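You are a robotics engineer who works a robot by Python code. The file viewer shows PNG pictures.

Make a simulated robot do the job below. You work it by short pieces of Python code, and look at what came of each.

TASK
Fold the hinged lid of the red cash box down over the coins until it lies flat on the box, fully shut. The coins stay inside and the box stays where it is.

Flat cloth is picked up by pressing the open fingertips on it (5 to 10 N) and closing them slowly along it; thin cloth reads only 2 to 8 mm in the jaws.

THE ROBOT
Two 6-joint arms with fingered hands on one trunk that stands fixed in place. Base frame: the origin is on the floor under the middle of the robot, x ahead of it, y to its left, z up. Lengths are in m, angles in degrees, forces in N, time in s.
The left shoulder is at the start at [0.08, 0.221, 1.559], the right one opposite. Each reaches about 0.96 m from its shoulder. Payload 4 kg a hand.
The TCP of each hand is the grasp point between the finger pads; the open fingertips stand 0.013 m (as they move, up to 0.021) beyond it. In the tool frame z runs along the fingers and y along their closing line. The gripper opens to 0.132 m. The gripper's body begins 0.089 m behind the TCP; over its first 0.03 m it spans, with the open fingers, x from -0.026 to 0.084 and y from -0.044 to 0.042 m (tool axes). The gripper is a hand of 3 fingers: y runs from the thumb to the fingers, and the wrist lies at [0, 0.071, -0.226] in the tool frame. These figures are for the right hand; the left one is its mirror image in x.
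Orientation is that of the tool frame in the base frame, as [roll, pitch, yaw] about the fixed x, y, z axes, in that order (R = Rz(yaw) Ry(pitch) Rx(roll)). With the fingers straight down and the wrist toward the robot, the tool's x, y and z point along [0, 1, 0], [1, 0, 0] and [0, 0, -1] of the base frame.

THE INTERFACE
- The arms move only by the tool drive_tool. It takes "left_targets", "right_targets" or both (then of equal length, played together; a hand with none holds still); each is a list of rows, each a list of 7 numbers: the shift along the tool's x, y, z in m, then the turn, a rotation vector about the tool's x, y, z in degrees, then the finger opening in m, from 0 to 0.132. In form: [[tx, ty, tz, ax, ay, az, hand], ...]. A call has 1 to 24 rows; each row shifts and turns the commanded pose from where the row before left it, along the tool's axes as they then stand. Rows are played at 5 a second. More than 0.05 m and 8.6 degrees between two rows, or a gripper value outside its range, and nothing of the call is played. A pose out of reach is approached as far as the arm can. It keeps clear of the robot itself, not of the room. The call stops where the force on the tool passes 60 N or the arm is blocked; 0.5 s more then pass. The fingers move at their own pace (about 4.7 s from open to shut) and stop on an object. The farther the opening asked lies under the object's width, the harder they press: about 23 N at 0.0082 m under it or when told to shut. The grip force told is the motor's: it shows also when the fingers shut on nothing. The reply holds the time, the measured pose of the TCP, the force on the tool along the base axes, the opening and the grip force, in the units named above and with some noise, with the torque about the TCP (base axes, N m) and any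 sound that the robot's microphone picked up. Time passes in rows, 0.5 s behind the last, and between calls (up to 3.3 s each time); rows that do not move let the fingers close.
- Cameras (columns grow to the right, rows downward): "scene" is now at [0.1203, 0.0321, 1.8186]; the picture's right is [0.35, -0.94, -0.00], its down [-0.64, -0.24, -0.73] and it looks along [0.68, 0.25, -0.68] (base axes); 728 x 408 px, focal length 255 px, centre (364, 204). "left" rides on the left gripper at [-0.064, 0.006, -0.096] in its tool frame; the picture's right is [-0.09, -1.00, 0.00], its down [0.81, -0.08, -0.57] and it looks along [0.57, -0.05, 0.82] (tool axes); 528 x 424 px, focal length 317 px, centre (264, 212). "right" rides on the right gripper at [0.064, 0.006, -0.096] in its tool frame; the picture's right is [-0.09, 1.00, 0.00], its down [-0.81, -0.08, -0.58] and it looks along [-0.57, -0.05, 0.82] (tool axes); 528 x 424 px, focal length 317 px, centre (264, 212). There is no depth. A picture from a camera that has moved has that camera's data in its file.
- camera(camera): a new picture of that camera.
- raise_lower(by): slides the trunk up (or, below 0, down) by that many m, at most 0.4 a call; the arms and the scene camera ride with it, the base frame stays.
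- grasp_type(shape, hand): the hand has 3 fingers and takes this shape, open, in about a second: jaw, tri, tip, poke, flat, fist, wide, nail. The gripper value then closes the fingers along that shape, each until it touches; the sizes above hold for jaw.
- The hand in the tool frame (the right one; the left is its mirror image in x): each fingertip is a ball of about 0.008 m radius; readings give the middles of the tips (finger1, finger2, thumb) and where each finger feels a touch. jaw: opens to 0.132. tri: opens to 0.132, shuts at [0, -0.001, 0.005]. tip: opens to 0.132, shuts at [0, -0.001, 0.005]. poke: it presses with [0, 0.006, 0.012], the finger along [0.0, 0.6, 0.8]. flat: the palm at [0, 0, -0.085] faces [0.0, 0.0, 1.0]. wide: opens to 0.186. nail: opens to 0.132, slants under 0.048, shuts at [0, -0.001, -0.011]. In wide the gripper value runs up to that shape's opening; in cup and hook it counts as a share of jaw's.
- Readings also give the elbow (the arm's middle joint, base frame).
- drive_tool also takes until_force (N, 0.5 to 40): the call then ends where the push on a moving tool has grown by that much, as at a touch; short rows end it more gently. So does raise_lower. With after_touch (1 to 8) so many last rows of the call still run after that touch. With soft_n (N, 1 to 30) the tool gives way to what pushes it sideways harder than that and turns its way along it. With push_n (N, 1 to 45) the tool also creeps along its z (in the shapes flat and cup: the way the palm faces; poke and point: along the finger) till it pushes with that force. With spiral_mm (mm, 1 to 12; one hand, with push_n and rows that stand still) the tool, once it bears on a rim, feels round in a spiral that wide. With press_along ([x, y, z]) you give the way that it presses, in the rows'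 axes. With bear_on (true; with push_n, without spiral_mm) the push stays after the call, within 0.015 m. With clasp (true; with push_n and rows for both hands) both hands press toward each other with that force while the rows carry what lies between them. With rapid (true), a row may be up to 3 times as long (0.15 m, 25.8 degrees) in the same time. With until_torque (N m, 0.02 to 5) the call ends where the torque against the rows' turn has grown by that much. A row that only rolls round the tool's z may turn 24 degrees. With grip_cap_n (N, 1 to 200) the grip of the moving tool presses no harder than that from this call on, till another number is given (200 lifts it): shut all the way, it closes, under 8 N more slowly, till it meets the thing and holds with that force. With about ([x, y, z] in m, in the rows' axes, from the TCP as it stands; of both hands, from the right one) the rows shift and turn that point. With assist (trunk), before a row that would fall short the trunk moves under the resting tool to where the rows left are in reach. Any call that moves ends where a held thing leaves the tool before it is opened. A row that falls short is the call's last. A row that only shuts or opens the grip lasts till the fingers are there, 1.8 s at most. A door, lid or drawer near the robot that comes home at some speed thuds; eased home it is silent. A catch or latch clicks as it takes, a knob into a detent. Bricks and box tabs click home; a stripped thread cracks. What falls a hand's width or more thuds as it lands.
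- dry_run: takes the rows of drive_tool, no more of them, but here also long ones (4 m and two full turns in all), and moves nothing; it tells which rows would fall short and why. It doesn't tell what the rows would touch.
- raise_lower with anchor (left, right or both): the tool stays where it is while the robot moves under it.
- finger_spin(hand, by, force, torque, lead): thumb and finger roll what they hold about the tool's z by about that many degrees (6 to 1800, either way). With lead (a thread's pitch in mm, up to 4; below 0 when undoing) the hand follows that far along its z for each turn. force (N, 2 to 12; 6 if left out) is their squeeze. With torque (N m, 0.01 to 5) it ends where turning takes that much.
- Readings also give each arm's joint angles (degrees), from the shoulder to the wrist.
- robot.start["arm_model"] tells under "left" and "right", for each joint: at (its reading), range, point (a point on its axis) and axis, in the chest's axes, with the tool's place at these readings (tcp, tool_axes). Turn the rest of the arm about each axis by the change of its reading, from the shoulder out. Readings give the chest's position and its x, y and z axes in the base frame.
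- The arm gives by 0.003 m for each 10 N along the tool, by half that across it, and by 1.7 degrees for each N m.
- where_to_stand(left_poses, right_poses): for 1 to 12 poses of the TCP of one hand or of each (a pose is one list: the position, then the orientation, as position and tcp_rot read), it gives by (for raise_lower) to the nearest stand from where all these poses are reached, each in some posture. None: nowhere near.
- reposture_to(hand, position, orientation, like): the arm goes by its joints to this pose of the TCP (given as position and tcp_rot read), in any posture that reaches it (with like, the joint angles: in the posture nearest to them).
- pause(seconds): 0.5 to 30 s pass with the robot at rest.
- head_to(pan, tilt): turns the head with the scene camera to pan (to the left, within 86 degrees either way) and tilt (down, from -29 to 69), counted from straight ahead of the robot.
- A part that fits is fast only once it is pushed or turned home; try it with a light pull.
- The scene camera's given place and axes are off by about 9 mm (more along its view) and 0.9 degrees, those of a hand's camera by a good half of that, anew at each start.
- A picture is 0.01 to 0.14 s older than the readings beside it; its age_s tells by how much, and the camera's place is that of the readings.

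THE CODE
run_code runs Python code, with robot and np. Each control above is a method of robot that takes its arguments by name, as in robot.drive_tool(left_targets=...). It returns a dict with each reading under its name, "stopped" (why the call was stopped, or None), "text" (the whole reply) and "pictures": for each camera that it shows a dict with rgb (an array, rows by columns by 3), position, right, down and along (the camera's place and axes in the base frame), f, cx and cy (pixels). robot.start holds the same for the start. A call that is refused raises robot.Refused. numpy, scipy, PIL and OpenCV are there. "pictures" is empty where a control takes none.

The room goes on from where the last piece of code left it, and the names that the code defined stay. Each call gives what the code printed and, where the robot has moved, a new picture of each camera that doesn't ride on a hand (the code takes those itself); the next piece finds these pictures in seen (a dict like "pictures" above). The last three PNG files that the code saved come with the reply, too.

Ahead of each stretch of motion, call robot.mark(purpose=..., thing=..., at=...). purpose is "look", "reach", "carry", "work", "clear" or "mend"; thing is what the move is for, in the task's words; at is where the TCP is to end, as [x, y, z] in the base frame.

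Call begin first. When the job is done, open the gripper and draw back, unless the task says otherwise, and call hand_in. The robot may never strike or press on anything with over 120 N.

Request:
begin()

```text
The code runs in /workdir/runs/start0.
clock: 0.0
left_position: [0.3523, 0.3196, 0.9439]
left_tcp_rot: [152.9, -9.6, 92.4]
left_ft_force: [-0.9, 0.0, -0.9]
left_wrist_torque: [-0.02, 0.0, -0.02]
left_grip_width: 0.1319
left_gripper_force: 0.2
left_shape: jaw
left_fingertips: [[-0.0119, 0.0744, 0.0056], [0.0118, 0.0738, 0.0045], [-0.0001, -0.0744, 0.0043]]
left_joint angles: [14.3, -21.8, 0.0, 114.5, -12.0, -103.2, -12.6]
left_elbow: [-0.0242, 0.1946, 1.1958]
right_position: [0.5991, -0.2203, 0.942]
right_tcp_rot: [-179.9, 0.0, 90.0]
right_ft_force: [-0.5, 0.0, 0.4]
right_wrist_torque: [-0.01, 0.03, 0.01]
right_grip_width: 0.1318
right_gripper_force: 0.0
right_shape: jaw
right_fingertips: [[0.0112, 0.0739, 0.0051], [-0.013, 0.0736, 0.0051], [-0.0002, -0.0748, 0.0045]]
right_joint angles: [0.0, 39.3, 0.0, 36.1, 0.0, -115.4, 0.0]
right_elbow: [0.3452, -0.2231, 1.2911]
trunk travel left (down, up): [-0.811, 0.029]
chest position: [0.0032, -0.0003, 1.5587]
chest axes: [[1.0, 0.0, -0.0021], [0.0, 1.0, -0.0001], [0.0021, 0.0001, 1.0]]
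head pan, tilt: [20.3, 43.0]
at 0 s; pictures: scene
```

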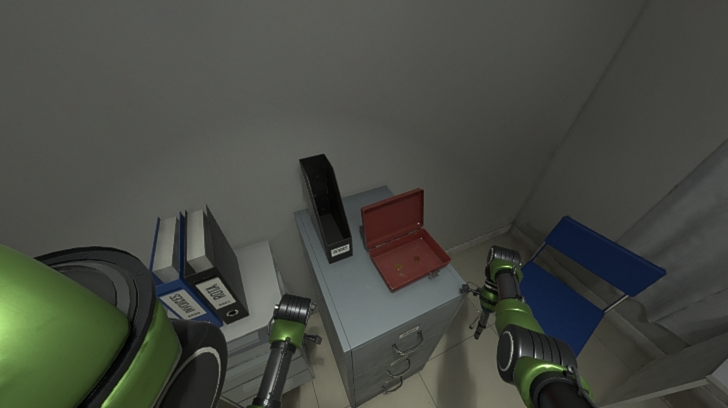

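```python
from PIL import Image
import json
print({k:v for k,v in robot.start.items() if k not in('pictures','text')})
P={}
for c in ['scene','left','right']:
    r=robot.camera(camera=c)
    p=r['pictures'][c]; P[c]=p
    print(c,{k:v for k,v in p.items() if k!='rgb'})
s=Image.fromarray(P['scene']['rgb'])
s.crop((330,160,490,320)).resize((1120,1120),Image.BICUBIC).save('s.png')
Image.fromarray(P['left']['rgb']).resize((1056,848),Image.BICUBIC).save('l.png')
Image.fromarray(P['right']['rgb']).resize((1056,848),Image.BICUBIC).save('r.png')
```

```text
{'stopped': None, 'clock': 0.0, 'left_position': [0.3523, 0.3196, 0.9439], 'left_tcp_rot': [152.9, -9.6, 92.4], 'left_ft_force': [-0.9, 0.0, -0.9], 'left_wrist_torque': [-0.02, 0.0, -0.02], 'left_grip_width': 0.1319, 'left_gripper_force': 0.2, 'left_shape': 'jaw', 'left_fingertips': [[-0.0119, 0.0744, 0.0056], [0.0118, 0.0738, 0.0045], [-0.0001, -0.0744, 0.0043]], 'left_joint angles': [14.3, -21.8, 0.0, 114.5, -12.0, -103.2, -12.6], 'left_elbow': [-0.0242, 0.1946, 1.1958], 'right_position': [0.5991, -0.2203, 0.942], 'right_tcp_rot': [-179.9, 0.0, 90.0], 'right_ft_force': [-0.5, 0.0, 0.4], 'right_wrist_torque': [-0.01, 0.03, 0.01], 'right_grip_width': 0.1318, 'right_gripper_force': 0.0, 'right_shape': 'jaw', 'right_fingertips': [[0.0112, 0.0739, 0.0051], [-0.013, 0.0736, 0.0051], [-0.0002, -0.0748, 0.0045]], 'right_joint angles': [0.0, 39.3, 0.0, 36.1, 0.0, -115.4, 0.0], 'right_elbow': [0.3452, -0.2231, 1.2911], 'trunk travel left (down, up)': [-0.811, 0.029], 'chest position': [0.0032, -0.0003, 1.5587], 'chest axes': [[1.0, 0.0, -0.0021], [0.0, 1.0, -0.0001], [0.0021, 0.0001, 1.0]], 'head pan, tilt': [20.3, 43.0], 'arm_model': {'left': {'at': [14.34, -21.85, 0.0, 114.54, -12.02, -103.16, -12.65], 'range': [[-107.0, 107.0],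 [-66.0, 124.0], [0.0, 0.0], [2.0, 147.0], [-164.0, 164.0], [-115.0, 115.0], [-172.0, 172.0]], 'point': [[0.0765, 0.2207, 0.1039], [0.0767, 0.2207, 0.0003], [0.0363, 0.2104, -0.1042], [-0.0236, 0.1949, -0.3621], [0.0841, 0.2224, -0.3946], [0.3091, 0.28, -0.3832], [0.2934, 0.2906, -0.4506]], 'axis': [[-0.0021, -0.0001, 1.0], [0.2477, -0.9688, 0.0005], [0.0, 0.0, 0.0], [0.2477, -0.9688, 0.0005], [-0.9677, -0.2474, -0.0491], [0.2522, -0.9451, -0.2076], [0.2251, -0.1513, 0.9625]], 'slides': [False, False, False, False, False, False, False], 'tcp': [0.3485, 0.3199, -0.6129], 'tool_axes': [[-0.04, 0.9856, 0.1643], [0.8905, -0.0395, 0.4533], [0.4533, 0.1644, -0.8761]]}, 'right': {'at': [0.0, 39.31, 0.0, 36.12, 0.0, -115.38, 0.0], 'range': [[-107.0, 107.0], [-66.0, 124.0], [0.0, 0.0], [2.0, 147.0], [-164.0, 164.0], [-115.0, 115.0], [-172.0, 172.0]], 'point': [[0.0765, -0.2209, 0.1039], [0.0767, -0.2209, 0.0003], [0.1481, -0.2209, -0.0866], [0.3442, -0.2209, -0.2652], [0.4407, -0.2209, -0.3293], [0.6659, -0.2209, -0.3873], [0.6211, -0.2209, -0.4411]], 'axis': [[0.0021, 0.0001, -1.0], [-0.0001, -1.0, -0.0001], [0.0, 0.0, 0.0], [-0.0001, -1.0, -0.0001], [0.9684, 0.0, -0.2494], [0.0, -1.0, 0.0], [-0.6404, 0.0, -0.768]], 'slides': [False, False, False, False, False, False, False], 'tcp': [0.5959, -0.2209, -0.6131], 'tool_axes': [[0.0001, 1.0, 0.0], [1.0, -0.0001, 0.0031], [0.0031, 0.0, -1.0]]}}}
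scene {'position': array([0.1203, 0.0321, 1.8186]), 'right': array([ 3.465e-01, -9.380e-01, -7.000e-04]), 'down': array([-0.6419, -0.2366, -0.7294]), 'along': array([ 0.684 ,  0.2532, -0.6841]), 'f': 255.1, 'cx': 364.0, 'cy': 204.0, 'age_s': 0.047}
left {'position': array([0.317 , 0.2413, 1.0198]), 'right': array([-0.8845, -0.0512, -0.4638]), 'down': array([-0.3583,  0.7111,  0.605 ]), 'along': array([ 0.2988,  0.7012, -0.6473]), 'f': 317.1, 'cx': 264.0, 'cy': 212.0, 'age_s': 0.033}
right {'position': array([ 0.6056, -0.1577,  1.0386]), 'right': array([ 9.957e-01, -9.280e-02, -7.000e-04]), 'down': array([-0.0755, -0.8147,  0.575 ]), 'along': array([-0.0539, -0.5726, -0.8181]), 'f': 317.1, 'cx': 264.0, 'cy': 212.0, 'age_s': 0.033}
at 0 s; pictures: s.png, l.png, r.png
```

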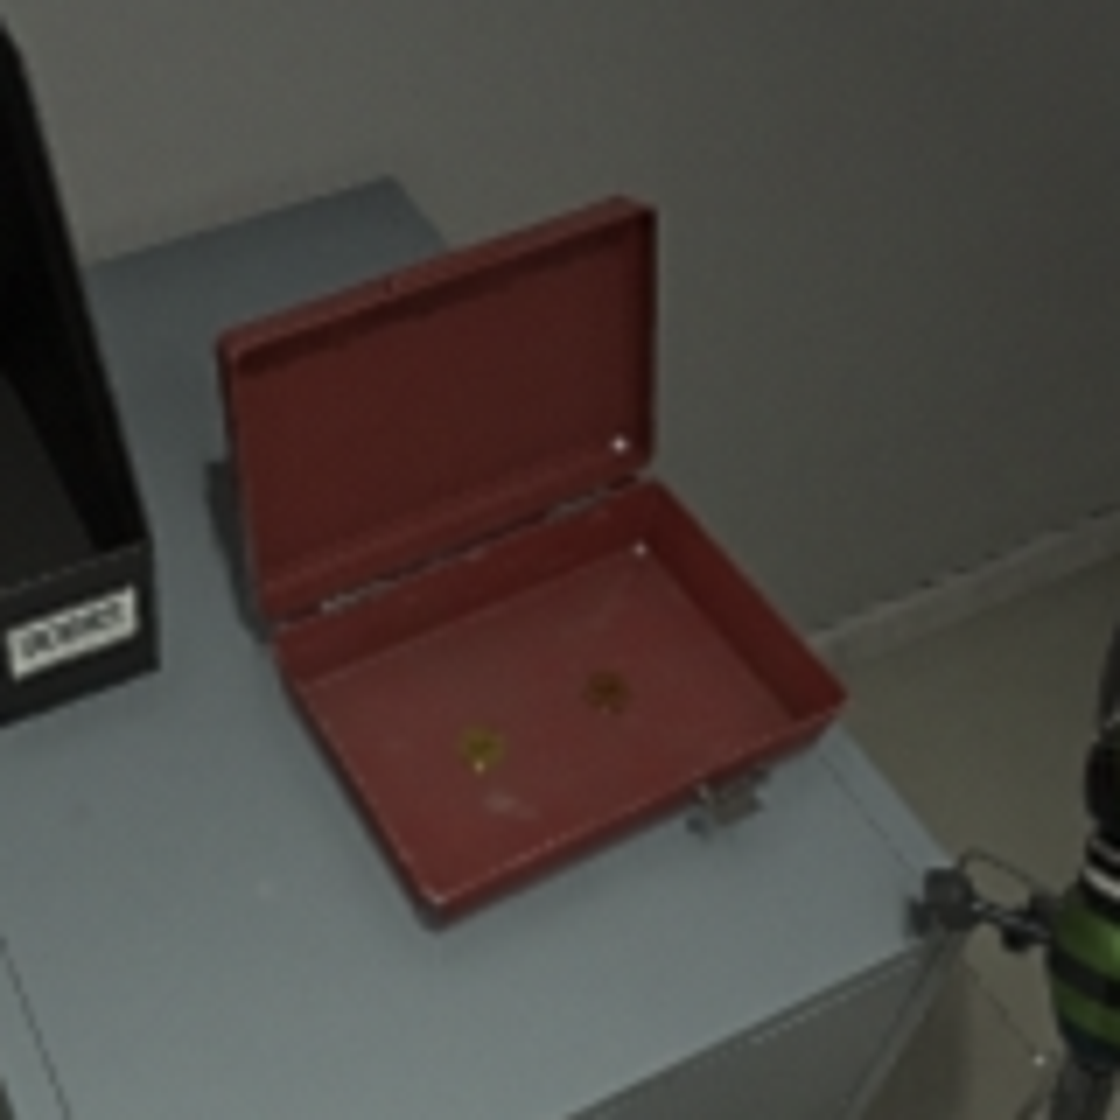

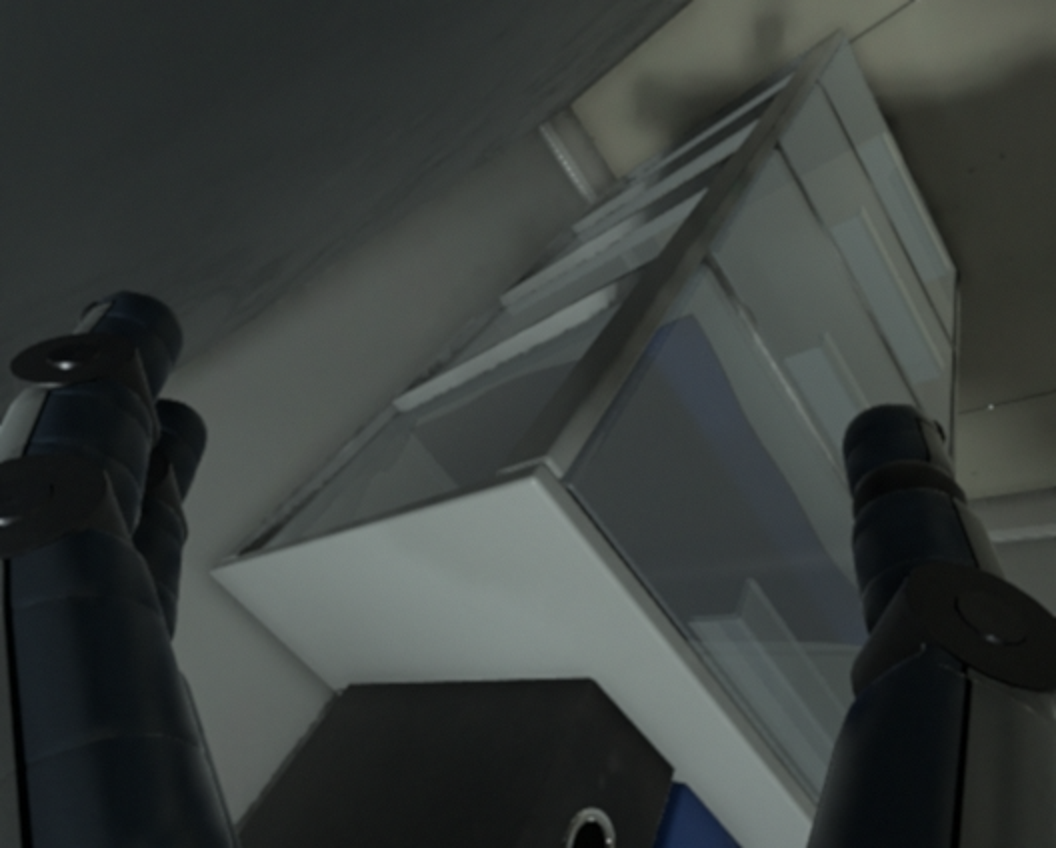

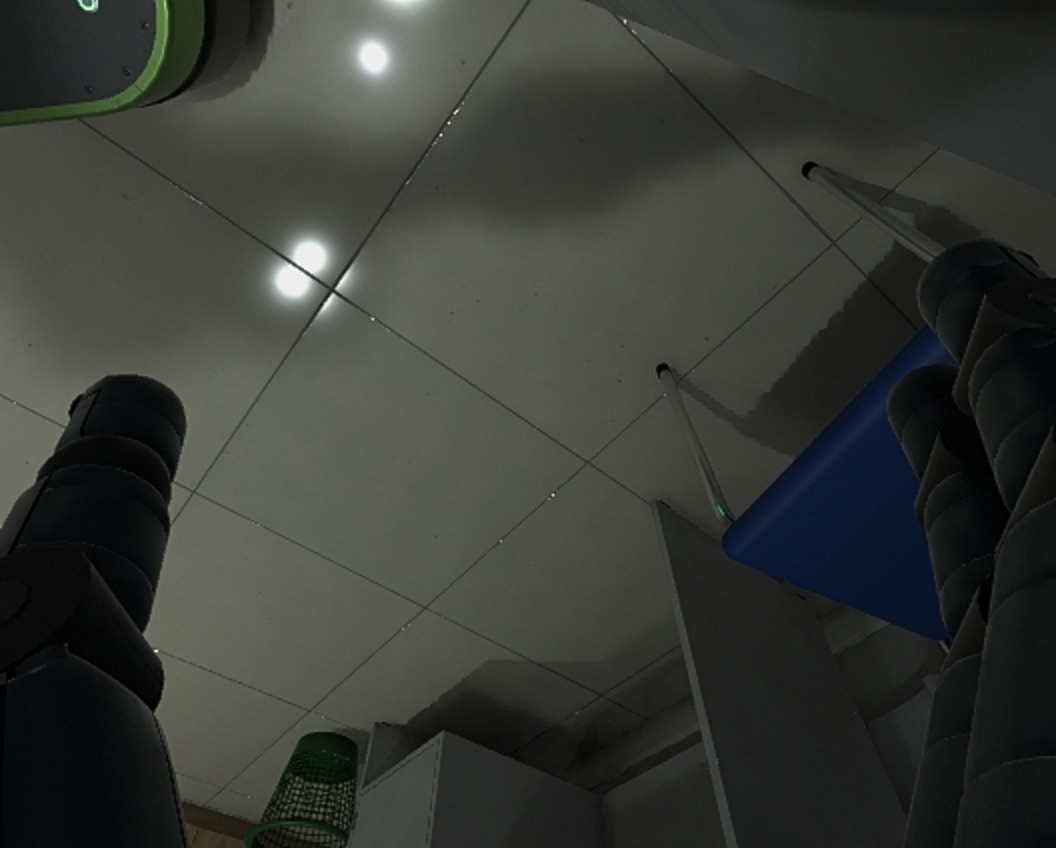

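```python
def avg(c,n=8):
    a=[]
    for i in range(n):
        p=robot.camera(camera=c)['pictures'][c]; a.append(p['rgb'].astype(float))
    p=dict(p); p['rgb']=np.mean(a,0); return p
S0=avg('scene',12)
def show(p,box,scale,name,gam=0.7,grid=None):
    from PIL import ImageDraw
    a=(np.clip(p['rgb']/255.,0,1)**gam*255).astype(np.uint8)
    im=Image.fromarray(a).crop(box); im=im.resize((im.width*scale,im.height*scale),Image.BICUBIC)
    if grid:
        d=ImageDraw.Draw(im)
        for x in range((box[0]//grid+1)*grid,box[2],grid):
            X=(x-box[0]+.5)*scale; d.line([X,0,X,8],fill='yellow'); d.text((X+2,8),str(x),fill='yellow')
        for y in range((box[1]//grid+1)*grid,box[3],grid):
            Y=(y-box[1]+.5)*scale; d.line([0,Y,8,Y],fill='yellow'); d.text((10,Y-4),str(y),fill='yellow')
    im.save(name); return im
show(S0,(0,0,728,408),2,'a.png')
show(S0,(270,140,540,408),4,'b.png',grid=20)
show(S0,(350,180,470,300),9,'c.png',grid=10)
```

```text
at 0 s; pictures: a.png, b.png, c.png
```

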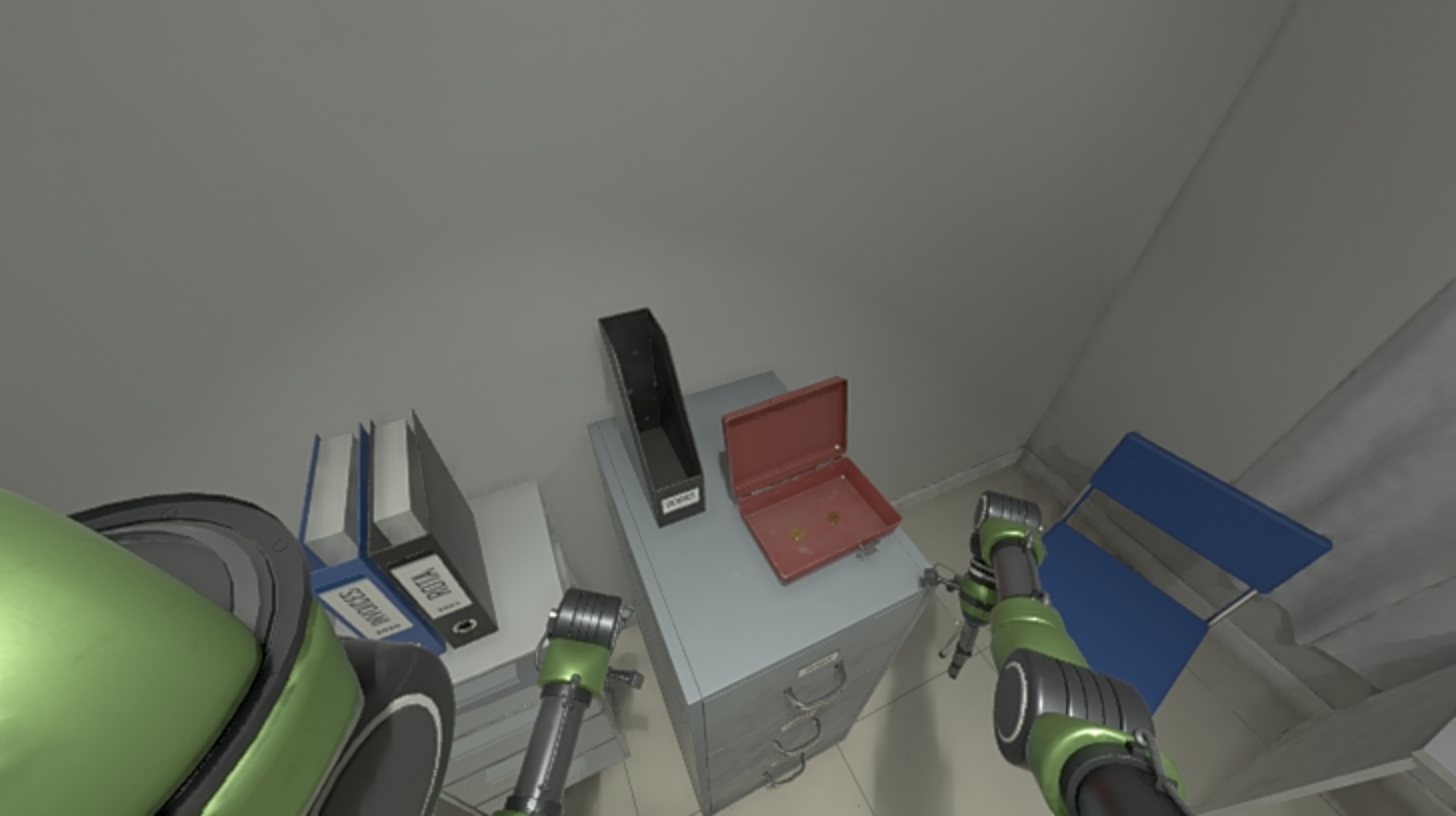

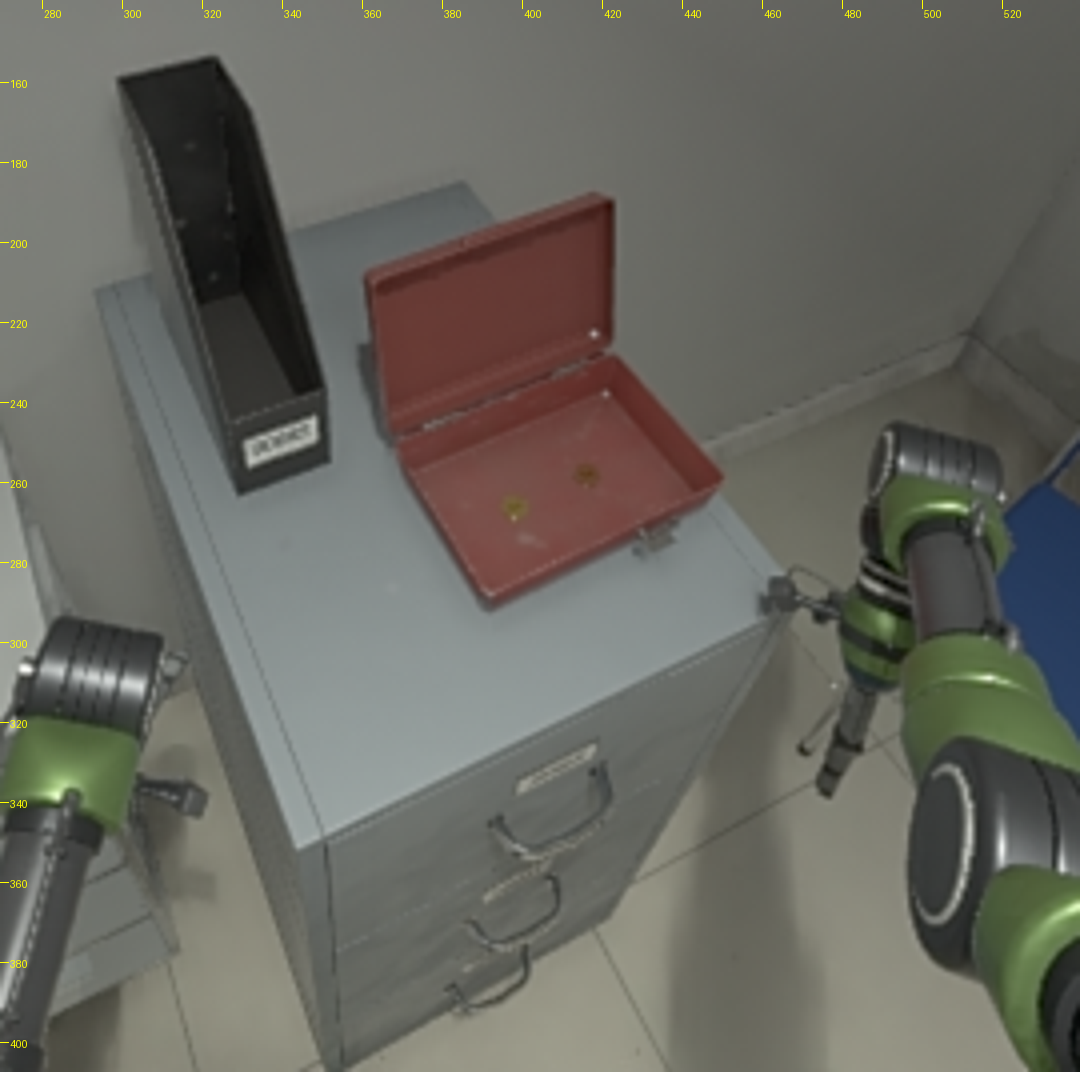

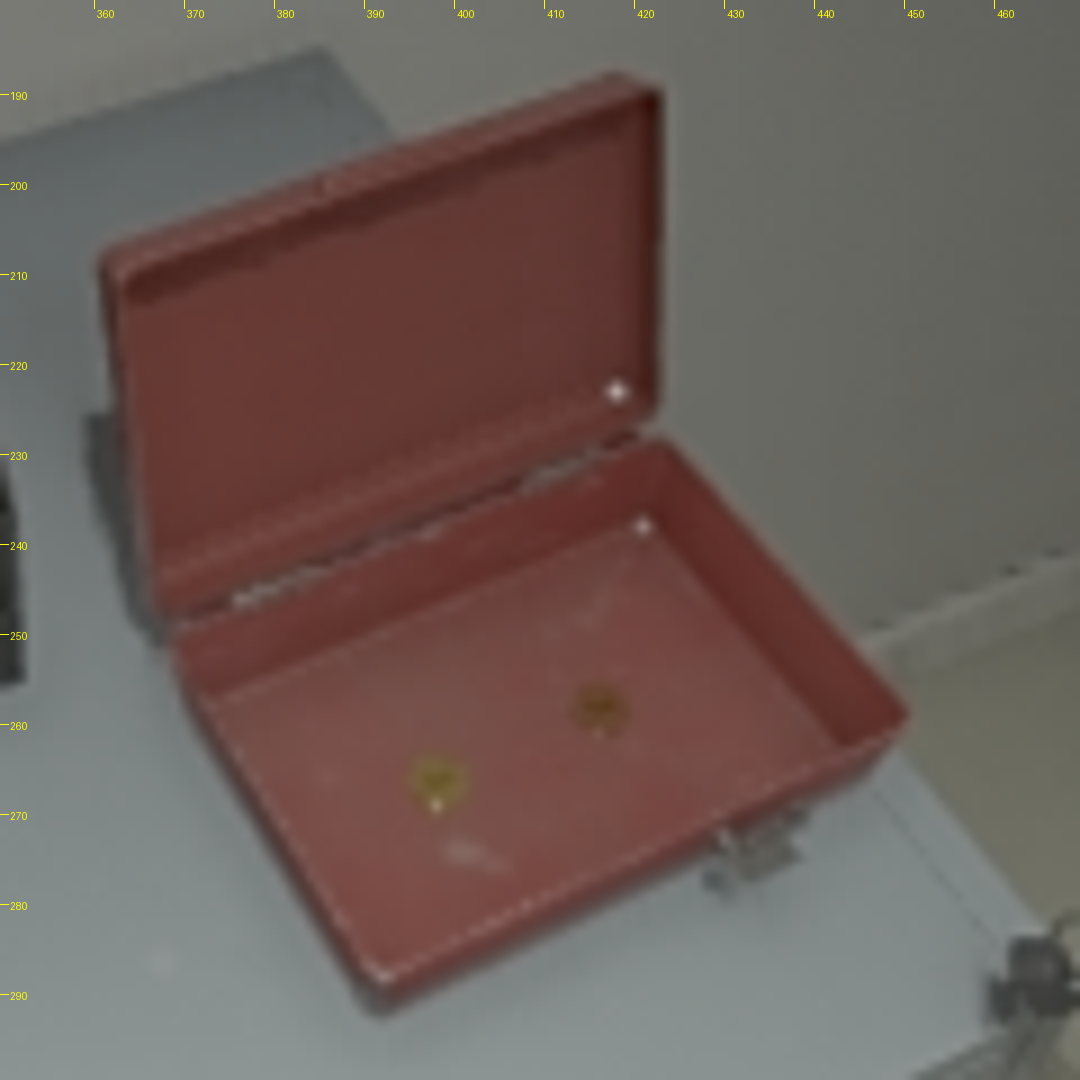

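```python
def ray(p,u,v):
    d=np.array(p['along'])+np.array(p['right'])*(u-p['cx'])/p['f']+np.array(p['down'])*(v-p['cy'])/p['f']
    return np.array(p['position']),d/np.linalg.norm(d)
def atz(p,u,v,z):
    o,d=ray(p,u,v); return o+d*(z-o[2])/d[2]
def proj(p,X):
    d=np.asarray(X)-np.array(p['position']); z=d@np.array(p['along'])
    return np.stack([p['cx']+p['f']*(d@np.array(p['right']))/z,p['cy']+p['f']*(d@np.array(p['down']))/z],-1)
np.set_printoptions(precision=4,suppress=True)
B=lambda X,Y:(270+X/4,140+Y/4)
C=lambda X,Y:(350+X/9,180+Y/9)
print('foot R',atz(S0,*B(610,917),0),'foot L',atz(S0,*B(335,1073),0))
print('wall foot',atz(S0,*B(730,460),0),atz(S0,*B(950,365),0))
for z in [0.9,0.95,1.0,1.02,1.05,1.1]:
    print(z,[atz(S0,*B(*q),z) for q in [(795,607),(298,848),(96,292),(465,181)]])
for z in [1.0,1.05,1.1]:
    print(z,[atz(S0,*C(*q),z) for q in [(170,635),(665,435),(912,713),(380,988)]])
```

```text
foot R [ 0.6669 -0.149   0.    ] foot L [0.3442 0.1776 0.    ]
wall foot [ 1.6009 -0.2297  0.    ] [ 2.0532 -0.6828  0.    ]
0.9 [array([ 0.715 , -0.1774,  0.9   ]), array([0.3568, 0.1878, 0.9   ]), array([0.8533, 0.6822, 0.9   ]), array([1.2295, 0.3071, 0.9   ])]
0.95 [array([ 0.6826, -0.166 ,  0.95  ]), array([0.344 , 0.1793, 0.95  ]), array([0.8134, 0.6468, 0.95  ]), array([1.1692, 0.2921, 0.95  ])]
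1.0 [array([ 0.6502, -0.1546,  1.    ]), array([0.3311, 0.1708, 1.    ]), array([0.7735, 0.6115, 1.    ]), array([1.1088, 0.2772, 1.    ])]
1.02 [array([ 0.6373, -0.1501,  1.02  ]), array([0.3259, 0.1674, 1.02  ]), array([0.7576, 0.5973, 1.02  ]), array([1.0846, 0.2712, 1.02  ])]
1.05 [array([ 0.6179, -0.1432,  1.05  ]), array([0.3182, 0.1624, 1.05  ]), array([0.7336, 0.5761, 1.05  ]), array([1.0484, 0.2622, 1.05  ])]
1.1 [array([ 0.5855, -0.1318,  1.1   ]), array([0.3053, 0.1539, 1.1   ]), array([0.6937, 0.5407, 1.1   ]), array([0.988 , 0.2472, 1.1   ])]
1.0 [array([0.6948, 0.2245, 1.    ]), array([0.8849, 0.0434, 1.    ]), array([ 0.7653, -0.0837,  1.    ]), array([0.5664, 0.0936, 1.    ])]
1.05 [array([0.6597, 0.2127, 1.05  ]), array([0.8382, 0.0427, 1.05  ]), array([ 0.7259, -0.0766,  1.05  ]), array([0.5391, 0.0899, 1.05  ])]
1.1 [array([0.6246, 0.201 , 1.1   ]), array([0.7915, 0.042 , 1.1   ]), array([ 0.6865, -0.0696,  1.1   ]), array([0.5119, 0.0861, 1.1   ])]
at 0 s; pictures: none, as the robot has not moved
```

```python
from scipy.optimize import least_squares
from scipy.spatial.transform import Rotation as Rot, Slerp
def boxpts(q):
    hx,hy,hz,yaw,W,D,H,th,T,g=q
    b=np.array([np.cos(yaw),np.sin(yaw),0]); l=np.array([-b[1],b[0],0]); up=np.array([0,0,1.]); h=np.array([hx,hy,hz])
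    e=-b*np.cos(th)+up*np.sin(th); n=b*np.sin(th)+up*np.cos(th)
    o={}
    for s,k in((1,'L'),(-1,'R')):
        c=h+l*s*W/2
        o['rb'+k]=c-b*g; o['rf'+k]=c-b*(D+g); o['bf'+k]=c-b*(D+g)-up*H; o['bb'+k]=c-b*g-up*H
        o['lt'+k]=c+e*(D+g); o['lo'+k]=c+e*(D+g)+n*T; o['lb'+k]=c+e*g
    return o
obsS={'rbL':C(170,637),'rbR':C(667,433),'rfR':C(914,713),'rfL':C(379,990),'bfL':C(378,1020),'ltL':C(116,277),'ltR':C(664,90),'loL':C(97,254),'loR':C(620,69),'lbR':C(660,413),'lbL':C(163,620),'bbR':C(645,524),'bfR':C(868,773)}
for ztop in (0.95,0.975,1.0):
    def res(q):
        o=boxpts(q); return np.concatenate([proj(S0,o[k])-v for k,v in obsS.items()]+[[1000*(q[2]-q[6]-ztop)]])
    f=least_squares(res,[0.77,0.13,1.02,0.8,0.25,0.18,0.05,1.8,0.02,0.003]); print(f.x,np.degrees(f.x[[3,7]]),np.abs(f.fun).max())
    if ztop==0.975:q0=f.x
print(boxpts(q0))
print('file',[atz(S0,*B(*x),0.975) for x in[(330,462),(240,495)]])
AM=robot.start['arm_model']; chest=np.array(robot.start['chest position'])
def fk(side,j,dz=0):
    m=AM[side]; R=np.eye(3); t=np.zeros(3); pts=[]
    for i in range(7):
        a=np.array(m['axis'][i]); p=np.array(m['point'][i]); pts.append(R@p+t+chest+[0,0,dz])
        if np.linalg.norm(a)<.5: continue
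        Ri=Rot.from_rotvec(a/np.linalg.norm(a)*np.radians(j[i]-m['at'][i])).as_matrix()
        t=R@(p-Ri@p)+t; R=R@Ri
    return R@np.array(m['tcp'])+t+chest+[0,0,dz], R@np.array(m['tool_axes']).T, pts
def ik(side,p,R,j0=None,dz=0):
    m=AM[side]; idx=[0,1,3,4,5,6]; j0=np.array(m['at'] if j0 is None else j0,float); rg=np.array(m['range'])[idx]
    def full(x): j=np.zeros(7); j[idx]=x; return j
    def r(x):
        a,b,_=fk(side,full(x),dz); return np.r_[(a-p)*1000,np.degrees(Rot.from_matrix(b@R.T).as_rotvec())*3]
    f=least_squares(r,np.clip(j0[idx],rg[:,0]+.1,rg[:,1]-.1),bounds=(rg[:,0],rg[:,1])); return full(f.x),np.linalg.norm(f.fun)
def toolR(yaw,pitch):
    y,p=np.radians([yaw,pitch]); b=np.array([np.cos(y),np.sin(y),0]); up=np.array([0,0,1.])
    z=b*np.cos(p)-up*np.sin(p); yy=b*np.sin(p)+up*np.cos(p); return np.stack([np.cross(yy,z),yy,z],1)
o=boxpts(q0)
for side,w in(('right',0.25),('right',0.75),('left',0.75)):
  for pitch in(30,45,60):
    for nm,p in(('open',o['ltL']*w+o['ltR']*(1-w)),('shut',o['rfL']*w+o['rfR']*(1-w)+[0,0,.02])):
        j,e=ik(side,p,toolR(46,pitch)); print(side,w,pitch,nm,j.round(0),round(e,1))
```

```text
[0.7916 0.138  1.0013 0.8192 0.261  0.1728 0.0513 1.8154 0.0251 0.0076] [ 46.9373 104.0137] 2.2522667834027743
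[0.7723 0.135  1.0248 0.8192 0.2535 0.1678 0.0498 1.8154 0.0244 0.0073] [ 46.9373 104.0137] 2.2522664887425776
[0.753  0.1319 1.0484 0.8192 0.2459 0.1629 0.0484 1.8154 0.0237 0.0071] [ 46.9373 104.0137] 2.252266725602965
{'rbL': array([0.6747, 0.2161, 1.0248]), 'rfL': array([0.5601, 0.0935, 1.0248]), 'bfL': array([0.5601, 0.0935, 0.975 ]), 'bbL': array([0.6747, 0.2161, 0.975 ]), 'ltL': array([0.7087, 0.2525, 1.1948]), 'loL': array([0.7248, 0.2698, 1.1889]), 'lbL': array([0.6809, 0.2228, 1.0319]), 'rbR': array([0.8599, 0.0431, 1.0248]), 'rfR': array([ 0.7453, -0.0795,  1.0248]), 'bfR': array([ 0.7453, -0.0795,  0.975 ]), 'bbR': array([0.8599, 0.0431, 0.975 ]), 'ltR': array([0.8938, 0.0794, 1.1948]), 'loR': array([0.91  , 0.0967, 1.1889]), 'lbR': array([0.8661, 0.0497, 1.0319])}
file [array([0.6671, 0.2835, 0.975 ]), array([0.6014, 0.3507, 0.975 ])]
right 0.25 30 open [-19.  67.   0.  15.  10. -65. -30.] 0.0
right 0.25 30 shut [ -8.  21.   0.  75.  12. -80. -39.] 0.0
right 0.25 45 open [-21.  71.   0.  12.   2. -73. -24.] 24.5
right 0.25 45 shut [-11.  28.   0.  70.   3. -94. -35.] 0.0
right 0.25 60 open [-23.  73.   0.  12.  -4. -81. -21.] 53.5
right 0.25 60 shut [ -14.   37.    0.   58.   -5. -103.  -33.] 0.0
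right 0.75 30 open [-29.  48.   0.  54.   6. -83. -17.] 0.0
right 0.75 30 shut [-21.  10.   0.  91.   9. -82. -25.] 0.0
right 0.75 45 open [-30.  63.   0.  31.   1. -89. -16.] 0.0
right 0.75 45 shut [-23.  17.   0.  86.   2. -99. -22.] 0.0
right 0.75 60 open [-32.  73.   0.  12.  -2. -88. -14.] 26.0
right 0.75 60 shut [ -26.   26.    0.   76.   -4. -112.  -22.] 0.0
left 0.75 30 open [ -13.   35.    0.   77.  -17. -101.   54.] 0.0
left 0.75 30 shut [-35.  19.   0.  77. -20. -93.  79.] 0.0
left 0.75 45 open [  -9.   41.    0.   72.   -4. -110.   53.] 0.0
left 0.75 45 shut [ -29.   21.    0.   80.   -5. -100.   74.] 0.0
left 0.75 60 open [  -4.   49.    0.   61.    8. -115.   54.] 6.5
left 0.75 60 shut [ -23.   25.    0.   79.   10. -107.   71.] 0.0
at 0 s; pictures: none, as the robot has not moved
```

```python
from scipy.interpolate import CubicSpline
def pose(r,side='left'):
    return np.array(r[side+'_position']),Rot.from_euler('xyz',r[side+'_tcp_rot'],degrees=True).as_matrix()
def mkrows(p0,R0,seq):
    rows=[]
    for p,R,w in seq:
        rows.append([*map(float,R0.T@(p-p0)),*map(float,np.degrees(Rot.from_matrix(R0.T@R).as_rotvec())),float(w)]); p0,R0=p,R
    return rows
def bez(P,t):
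    P=[np.array(x,float) for x in P]
    while len(P)>1: P=[a*(1-t)+b*t for a,b in zip(P[:-1],P[1:])]
    return P[0]
ss=lambda t:(lambda t:t*t*(3-2*t))(np.clip(t,0,1))
def lcam(p,R):
    return dict(position=p+R@[-0.064,0.006,-0.096],right=R@[-0.09,-0.996,0],down=R@[0.81,-0.08,-0.57],along=R@[0.57,-0.05,0.82],f=317.1,cx=264,cy=212)
p0,R0=pose(robot.start)
p1=np.array([0.665,0.125,1.255]); R1=toolR(47,53)
cam=lcam(p1,R1)
for k,v in boxpts(q0).items(): print(k,proj(cam,v))
for w in(0.1,): print([proj(cam,p1+R1@np.array(t)) for t in([-.012,w/2+.008,.005],[0,-w/2-.008,.005])])
sl=Slerp([0,1],Rot.from_matrix([R0,R1]))
N=20; seq=[]
for i in range(1,N+1):
    t=ss(i/N); seq.append((bez([p0,p0+[0,0,0.2],[0.47,0.2,1.245],p1],t),sl(ss((t-0.12)/0.88)).as_matrix(),0.132-0.032*np.clip((i-10)/8,0,1)))
j=None
for p,R,w in seq:
    j,e=ik('left',p,R,j); print(p,j.round(0),round(e,1),fk('left',j)[2][3])
rows=mkrows(p0,R0,seq); print(np.linalg.norm(np.array(rows)[:,:3],axis=1).max(),np.linalg.norm(np.array(rows)[:,3:6],axis=1).max())
print(robot.dry_run(left_targets=rows)['text'])
```

```text
rbL [334.3628 135.6603]
rfL [516.5038 196.4057]
bfL [519.386  176.4657]
bbL [353.3722 125.371 ]
ltL [177.5548 169.8469]
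loL [163.7633 157.4816]
lbL [323.6904 134.7209]
rbR [ 424.8374 -258.297 ]
rfR [ 890.4754 -378.1916]
bfR [ 811.7425 -287.5572]
bbR [ 442.3536 -215.9757]
ltR [ 125.2243 -546.7874]
loR [ 100.7179 -482.1197]
lbR [ 406.4971 -261.4731]
[array([100.9992, 155.3977]), array([414.0957, 210.421 ])]
[0.3523 0.3196 0.9482] [  14.  -22.    0.  115.  -12. -104.  -12.] 0.0 [-0.0192  0.1954  1.1962]
[0.3526 0.3193 0.9605] [  14.  -22.    0.  117.  -12. -106.  -13.] 0.0 [-0.0194  0.1954  1.1963]
[0.3536 0.3183 0.9793] [  14.  -22.    0.  120.  -12. -109.  -13.] 0.0 [-0.0187  0.1962  1.196 ]
[0.3561 0.3159 1.0031] [  13.  -21.    0.  123.  -13. -113.  -13.] 0.0 [-0.0153  0.1982  1.195 ]
[0.3608 0.3115 1.0304] [  12.  -21.    0.  128.  -13. -115.  -13.] 7.0 [-0.0182  0.1992  1.1957]
[0.3684 0.3045 1.0597] [  11.  -22.    0.  132.  -12. -115.  -11.] 18.4 [-0.0244  0.2009  1.1973]
[0.3794 0.2948 1.0896] [   8.  -23.    0.  136.  -11. -115.   -6.] 30.2 [-0.0271  0.2051  1.1979]
[0.3943 0.2823 1.1187] [   5.  -22.    0.  139.   -9. -115.    1.] 41.7 [-0.0241  0.2118  1.1968]
[0.413  0.2673 1.146 ] [   1.  -20.    0.  140.   -7. -115.   10.] 52.2 [-0.0128  0.2194  1.1937]
[0.4355 0.2504 1.1707] [  -4.  -17.    0.  141.   -6. -115.   21.] 61.1 [0.0083 0.225  1.189 ]
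[0.4613 0.2323 1.1922] [  -8.  -12.    0.  139.   -4. -115.   31.] 67.8 [0.0385 0.226  1.1844]
[0.4896 0.2136 1.2102] [ -11.   -7.    0.  136.   -4. -115.   40.] 72.1 [0.0755 0.2215 1.1821]
[0.5195 0.1953 1.2247] [ -14.   -0.    0.  132.   -3. -115.   48.] 73.7 [0.1158 0.212  1.1839]
[0.5499 0.1782 1.2357] [ -15.    6.    0.  127.   -3. -115.   54.] 72.7 [0.1561 0.1997 1.1904]
[0.5794 0.1628 1.2436] [ -17.   12.    0.  120.   -3. -115.   59.] 69.8 [0.1937 0.1868 1.2013]
[0.6067 0.1497 1.2489] [ -17.   18.    0.  114.   -2. -115.   62.] 65.4 [0.227 0.175 1.215]
[0.6303 0.1391 1.2522] [ -18.   23.    0.  108.   -2. -115.   64.] 60.6 [0.2547 0.1652 1.2297]
[0.6488 0.1314 1.2539] [ -18.   27.    0.  102.   -2. -115.   65.] 56.0 [0.2758 0.1581 1.2431]
[0.6608 0.1266 1.2548] [ -18.   30.    0.   99.   -1. -115.   66.] 52.8 [0.2893 0.1537 1.2528]
[0.665 0.125 1.255] [ -18.   31.    0.   97.   -1. -115.   66.] 51.5 [0.294  0.1522 1.2564]
0.03837843897564184 5.803119608384365
left hand would fall short: row 5, 6, 7, 8, 9, 10, 11, 12, 13, 14, 15, 17 (row 5: joint 5 at its end (1 is at the shoulder); short by 0.015 m and 0.0 degrees; no clear posture reaches the last pose from here; it does with the tool turned by [22.0, -21.0, 0.0] degrees about the base axes; with assist the robot looks for a place from which the rows are in reach)
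left fingertips at the last pose, as now bent (base frame): [[0.715, 0.163, 1.297], [0.697, 0.179, 1.297], [0.624, 0.084, 1.208]]
at 0 s; pictures: scene
```

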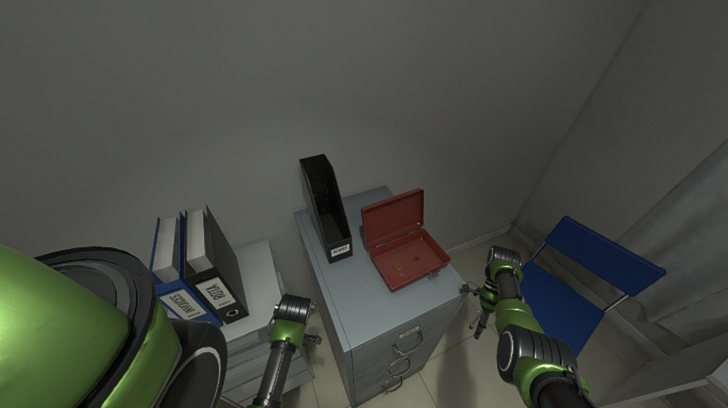

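```python
h=q0[:3]; b=np.array([np.cos(q0[3]),np.sin(q0[3]),0]); l=np.array([-b[1],b[0],0]); up=np.array([0,0,1.])
def maxpitch(side,p,dz=0):
    ok=[]; j=None
    for pt in range(10,80,3):
        j,e=ik(side,p,toolR(47,pt),j,dz)
        if e<0.5 and abs(j[5])<113 and j[3]>18: ok.append(pt)
    return (min(ok),max(ok)) if ok else None
for side,s in(('left',0.07),('left',0.04),('left',-0.05),('right',0.07),('right',0.04),('right',-0.05)):
    out=[]
    for th in(108,90,70,50,30,5):
        p=h+l*s+0.17*(-b*np.cos(np.radians(th))+up*np.sin(np.radians(th)))
        out.append(maxpitch(side,p))
    print(side,s,out,'pre',maxpitch(side,h+l*s+b*0.02+up*0.21),maxpitch(side,h+l*s-b*0.08+up*0.23))
```

```text
left 0.07 [(10, 52), (10, 40), (10, 37), (10, 40), (10, 52), (10, 79)] pre (10, 34) (10, 22)
left 0.04 [(10, 73), (10, 49), (10, 43), (10, 46), (10, 58), (10, 79)] pre (10, 40) (10, 25)
left -0.05 [(10, 37), (10, 55), (10, 70), (10, 79), (10, 79), None] pre (10, 55) (10, 79)
right 0.07 [(10, 43), (10, 58), (10, 49), (10, 46), (10, 49), (10, 64)] pre (10, 55) (10, 34)
right 0.04 [(10, 40), (10, 55), (10, 70), (10, 49), (10, 52), (10, 67)] pre (10, 52) (10, 37)
right -0.05 [(10, 25), (10, 46), (10, 61), (10, 73), (10, 79), (10, 76)] pre (10, 43) (10, 43)
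at 0 s; pictures: none, as the robot has not moved
```

```python
p1=h+l*0.06-b*0.075+up*0.17; R1=toolR(47,36)
cam=lcam(p1,R1); print(p1)
for k,v in boxpts(q0).items():
    if k[-1]=='L':print(k,proj(cam,v))
for w in(0.1,): print([proj(cam,p1+R1@np.array(t)) for t in([-.012,w/2+.008,.005],[0,-w/2-.008,.005])])
sl=Slerp([0,1],Rot.from_matrix([R0,R1]))
N=18; seq=[]
for i in range(1,N+1):
    t=ss(i/N); seq.append((bez([p0,p0+[0,0,0.19],[0.50,0.17,1.15],p1],t),sl(1-(1-t)**1.5).as_matrix(),0.132-0.032*np.clip((i-9)/8,0,1)))
j=None
for p,R,w in seq:
    j,e=ik('left',p,R,j)
    tips=[p+R@np.array(t) for t in([-.012,w/2+.008,.005],[0,-w/2-.008,.005])]
    print(p,j.round(0),round(e,1),[(round((t[1]-t[0]+0.163)/1.414,3),round(t[2],3)) for t in tips])
rows=mkrows(p0,R0,seq); print(np.linalg.norm(np.array(rows)[:,:3],axis=1).max(),np.linalg.norm(np.array(rows)[:,3:6],axis=1).max())
print(robot.dry_run(left_targets=rows)['text'])
```

```text
[0.6773 0.1211 1.1948]
rbL [365.7623 179.9988]
rfL [600.2849 312.3767]
bfL [619.6897 278.7921]
bbL [398.1537 168.9537]
ltL [160.3468 200.6337]
loL [156.2452 183.8959]
lbL [352.8239 177.2325]
[array([100.9992, 155.3977]), array([414.0957, 210.421 ])]
[0.3523 0.3196 0.9489] [  14.  -22.    0.  115.  -12. -104.  -12.] 0.0 [(np.float64(0.034), np.float64(0.976)), (np.float64(0.139), np.float64(0.911))]
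[0.3528 0.3191 0.9628] [  14.  -22.    0.  118.  -12. -105.  -10.] 0.0 [(np.float64(0.035), np.float64(0.991)), (np.float64(0.137), np.float64(0.924))]
[0.3547 0.3172 0.9833] [  13.  -23.    0.  121.  -11. -107.   -7.] 0.0 [(np.float64(0.035), np.float64(1.014)), (np.float64(0.132), np.float64(0.942))]
[0.3591 0.313  1.0079] [  11.  -23.    0.  125.  -10. -109.   -2.] 0.0 [(np.float64(0.031), np.float64(1.041)), (np.float64(0.122), np.float64(0.965))]
[0.3673 0.3053 1.0342] [   8.  -23.    0.  129.   -9. -112.    4.] 0.0 [(np.float64(0.024), np.float64(1.07)), (np.float64(0.107), np.float64(0.988))]
[0.38   0.2938 1.0601] [   4.  -21.    0.  132.   -8. -115.   12.] 0.0 [(np.float64(0.011), np.float64(1.099)), (np.float64(0.085), np.float64(1.011))]
[0.3979 0.2784 1.0842] [  -1.  -20.    0.  133.   -8. -115.   21.] 4.8 [(np.float64(-0.008), np.float64(1.126)), (np.float64(0.057), np.float64(1.033))]
[0.4208 0.2597 1.1056] [  -7.  -17.    0.  133.   -9. -115.   30.] 9.6 [(np.float64(-0.032), np.float64(1.151)), (np.float64(0.023), np.float64(1.052))]
[0.4483 0.2387 1.1238] [ -12.  -12.    0.  132.  -10. -115.   39.] 13.6 [(np.float64(-0.062), np.float64(1.172)), (np.float64(-0.017), np.float64(1.068))]
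[0.4795 0.2167 1.139 ] [ -16.   -7.    0.  128.  -11. -115.   45.] 16.1 [(np.float64(-0.095), np.float64(1.188)), (np.float64(-0.059), np.float64(1.083))]
[0.513  0.195  1.1517] [ -19.   -1.    0.  123.  -12. -115.   51.] 16.6 [(np.float64(-0.13), np.float64(1.201)), (np.float64(-0.102), np.float64(1.095))]
[0.5474 0.1751 1.1622] [ -21.    6.    0.  117.  -14. -115.   55.] 15.0 [(np.float64(-0.165), np.float64(1.211)), (np.float64(-0.143), np.float64(1.106))]
[0.5809 0.1579 1.1712] [ -22.   12.    0.  110.  -14. -115.   58.] 11.6 [(np.float64(-0.198), np.float64(1.22)), (np.float64(-0.182), np.float64(1.116))]
[0.6118 0.1439 1.1788] [ -22.   18.    0.  103.  -14. -115.   60.] 7.0 [(np.float64(-0.228), np.float64(1.227)), (np.float64(-0.215), np.float64(1.125))]
[0.6384 0.1335 1.1853] [ -22.   24.    0.   97.  -14. -115.   62.] 2.0 [(np.float64(-0.253), np.float64(1.232)), (np.float64(-0.242), np.float64(1.132))]
[0.6591 0.1265 1.1903] [ -22.   27.    0.   92.  -14. -114.   62.] 0.0 [(np.float64(-0.272), np.float64(1.236)), (np.float64(-0.262), np.float64(1.139))]
[0.6725 0.1225 1.1936] [ -22.   29.    0.   89.  -14. -113.   63.] 0.0 [(np.float64(-0.284), np.float64(1.238)), (np.float64(-0.275), np.float64(1.144))]
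[0.6773 0.1211 1.1948] [ -22.   30.    0.   88.  -14. -113.   63.] 0.0 [(np.float64(-0.289), np.float64(1.239)), (np.float64(-0.279), np.float64(1.145))]
0.04187123663129208 4.886100891052767
left hand would fall short: row 7, 8, 9, 10, 12 (row 7: joint 5 at its end (1 is at the shoulder); short by 0.013 m and 1.0 degrees; another posture of the arm reaches the last pose; with assist the robot looks for a place from which the rows are in reach)
left fingertips at the last pose, as now bent (base frame): [[0.717, 0.148, 1.253], [0.699, 0.165, 1.253], [0.648, 0.092, 1.133]]
at 0 s; pictures: scene
```

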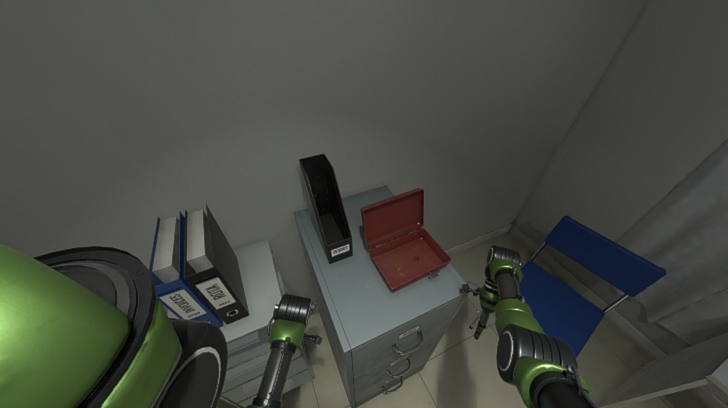

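```python
R1=toolR(47,34)
sl=Slerp([0,1],Rot.from_matrix([R0,R1]))
N=18; seq=[]
for i in range(1,N+1):
    t=ss(i/N); R=sl(1-(1-t)**1.7).as_matrix()
    R=Rot.from_rotvec([0,-np.radians(9)*np.sin(np.pi*t),0]).as_matrix()@R
    seq.append((bez([p0,p0+[0,0,0.19],[0.50,0.17,1.15],p1],t),R,0.132-0.032*np.clip((i-9)/8,0,1)))
j=None; J=[]
for p,R,w in seq:
    j,e=ik('left',p,R,j); J.append(np.r_[j,e])
print(np.array(J).round(0))
rows=mkrows(p0,R0,seq); print(np.linalg.norm(np.array(rows)[:,3:6],axis=1).max())
d=robot.dry_run(left_targets=rows)['text']; print(d)
if 'would fall short' not in d:
    robot.mark(purpose='reach',thing='lid of the red cash box',at=p1.tolist())
    r=robot.drive_tool(left_targets=rows); print(r['text'])
    cmd=(p1,R1)
    L1=avg('left',6); show(L1,(0,0,528,424),2,'l.png',grid=50)
```

```text
[[  14.  -22.    0.  115.  -12. -103.  -12.    0.]
 [  14.  -23.    0.  118.  -11. -103.  -10.    0.]
 [  13.  -25.    0.  122.  -10. -103.   -6.    0.]
 [  11.  -26.    0.  126.   -9. -103.   -1.    0.]
 [   8.  -27.    0.  130.   -8. -103.    7.    0.]
 [   3.  -27.    0.  133.   -8. -103.   16.    0.]
 [  -3.  -25.    0.  135.   -9. -103.   26.    0.]
 [  -9.  -21.    0.  135.  -10. -105.   36.    0.]
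 [ -15.  -16.    0.  133.  -12. -107.   44.    0.]
 [ -19.   -9.    0.  129.  -14. -109.   51.    0.]
 [ -21.   -2.    0.  124.  -16. -110.   55.    0.]
 [ -23.    5.    0.  118.  -17. -112.   58.    0.]
 [ -23.   11.    0.  111.  -17. -112.   60.    0.]
 [ -23.   17.    0.  104.  -17. -112.   62.    0.]
 [ -23.   22.    0.   98.  -17. -112.   62.    0.]
 [ -23.   26.    0.   93.  -17. -112.   63.    0.]
 [ -23.   29.    0.   90.  -16. -112.   63.    0.]
 [ -23.   30.    0.   88.  -16. -112.   63.    0.]]
6.207836055645497
every row is in reach
left fingertips at the last pose, as now bent (base frame): [[0.716, 0.146, 1.255], [0.698, 0.163, 1.255], [0.649, 0.093, 1.132]]
clock: 4.9
left_position: [0.6772, 0.1212, 1.1947]
left_tcp_rot: [124.0, 0.1, 136.8]
left_ft_force: [-0.1, 0.2, 0.9]
left_wrist_torque: [0.01, -0.01, 0.01]
left_grip_width: 0.1008
left_gripper_force: 0.0
left_shape: jaw
left_fingertips: [[-0.012, 0.0579, 0.0051], [0.0125, 0.058, 0.005], [0.0003, -0.0589, 0.0038]]
left_joint angles: [-22.8, 28.9, 0.0, 90.1, -16.1, -112.2, 62.6]
left_elbow: [0.2778, 0.1376, 1.2495]
right_position: [0.601, -0.2209, 0.9428]
right_tcp_rot: [-179.9, 0.0, 90.0]
right_ft_force: [0.3, 0.0, -0.2]
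right_wrist_torque: [-0.01, 0.02, 0.01]
right_grip_width: 0.1318
right_gripper_force: 0.1
right_shape: jaw
right_fingertips: [[0.0112, 0.0739, 0.0051], [-0.013, 0.0736, 0.0051], [-0.0002, -0.0748, 0.0045]]
right_joint angles: [0.0, 38.9, 0.0, 37.0, 0.0, -115.8, 0.0]
right_elbow: [0.3451, -0.2193, 1.2916]
left joints allow a turn about the tool's z of: [0.0, -110.0]
trunk travel left (down, up): [-0.811, 0.029]
chest position: [0.0054, -0.0006, 1.5592]
chest axes: [[1.0, 0.0, -0.0033], [0.0, 1.0, 0.0005], [0.0033, -0.0005, 1.0]]
head pan, tilt: [20.3, 43.0]
at 5 s; pictures: scene, l.png
```

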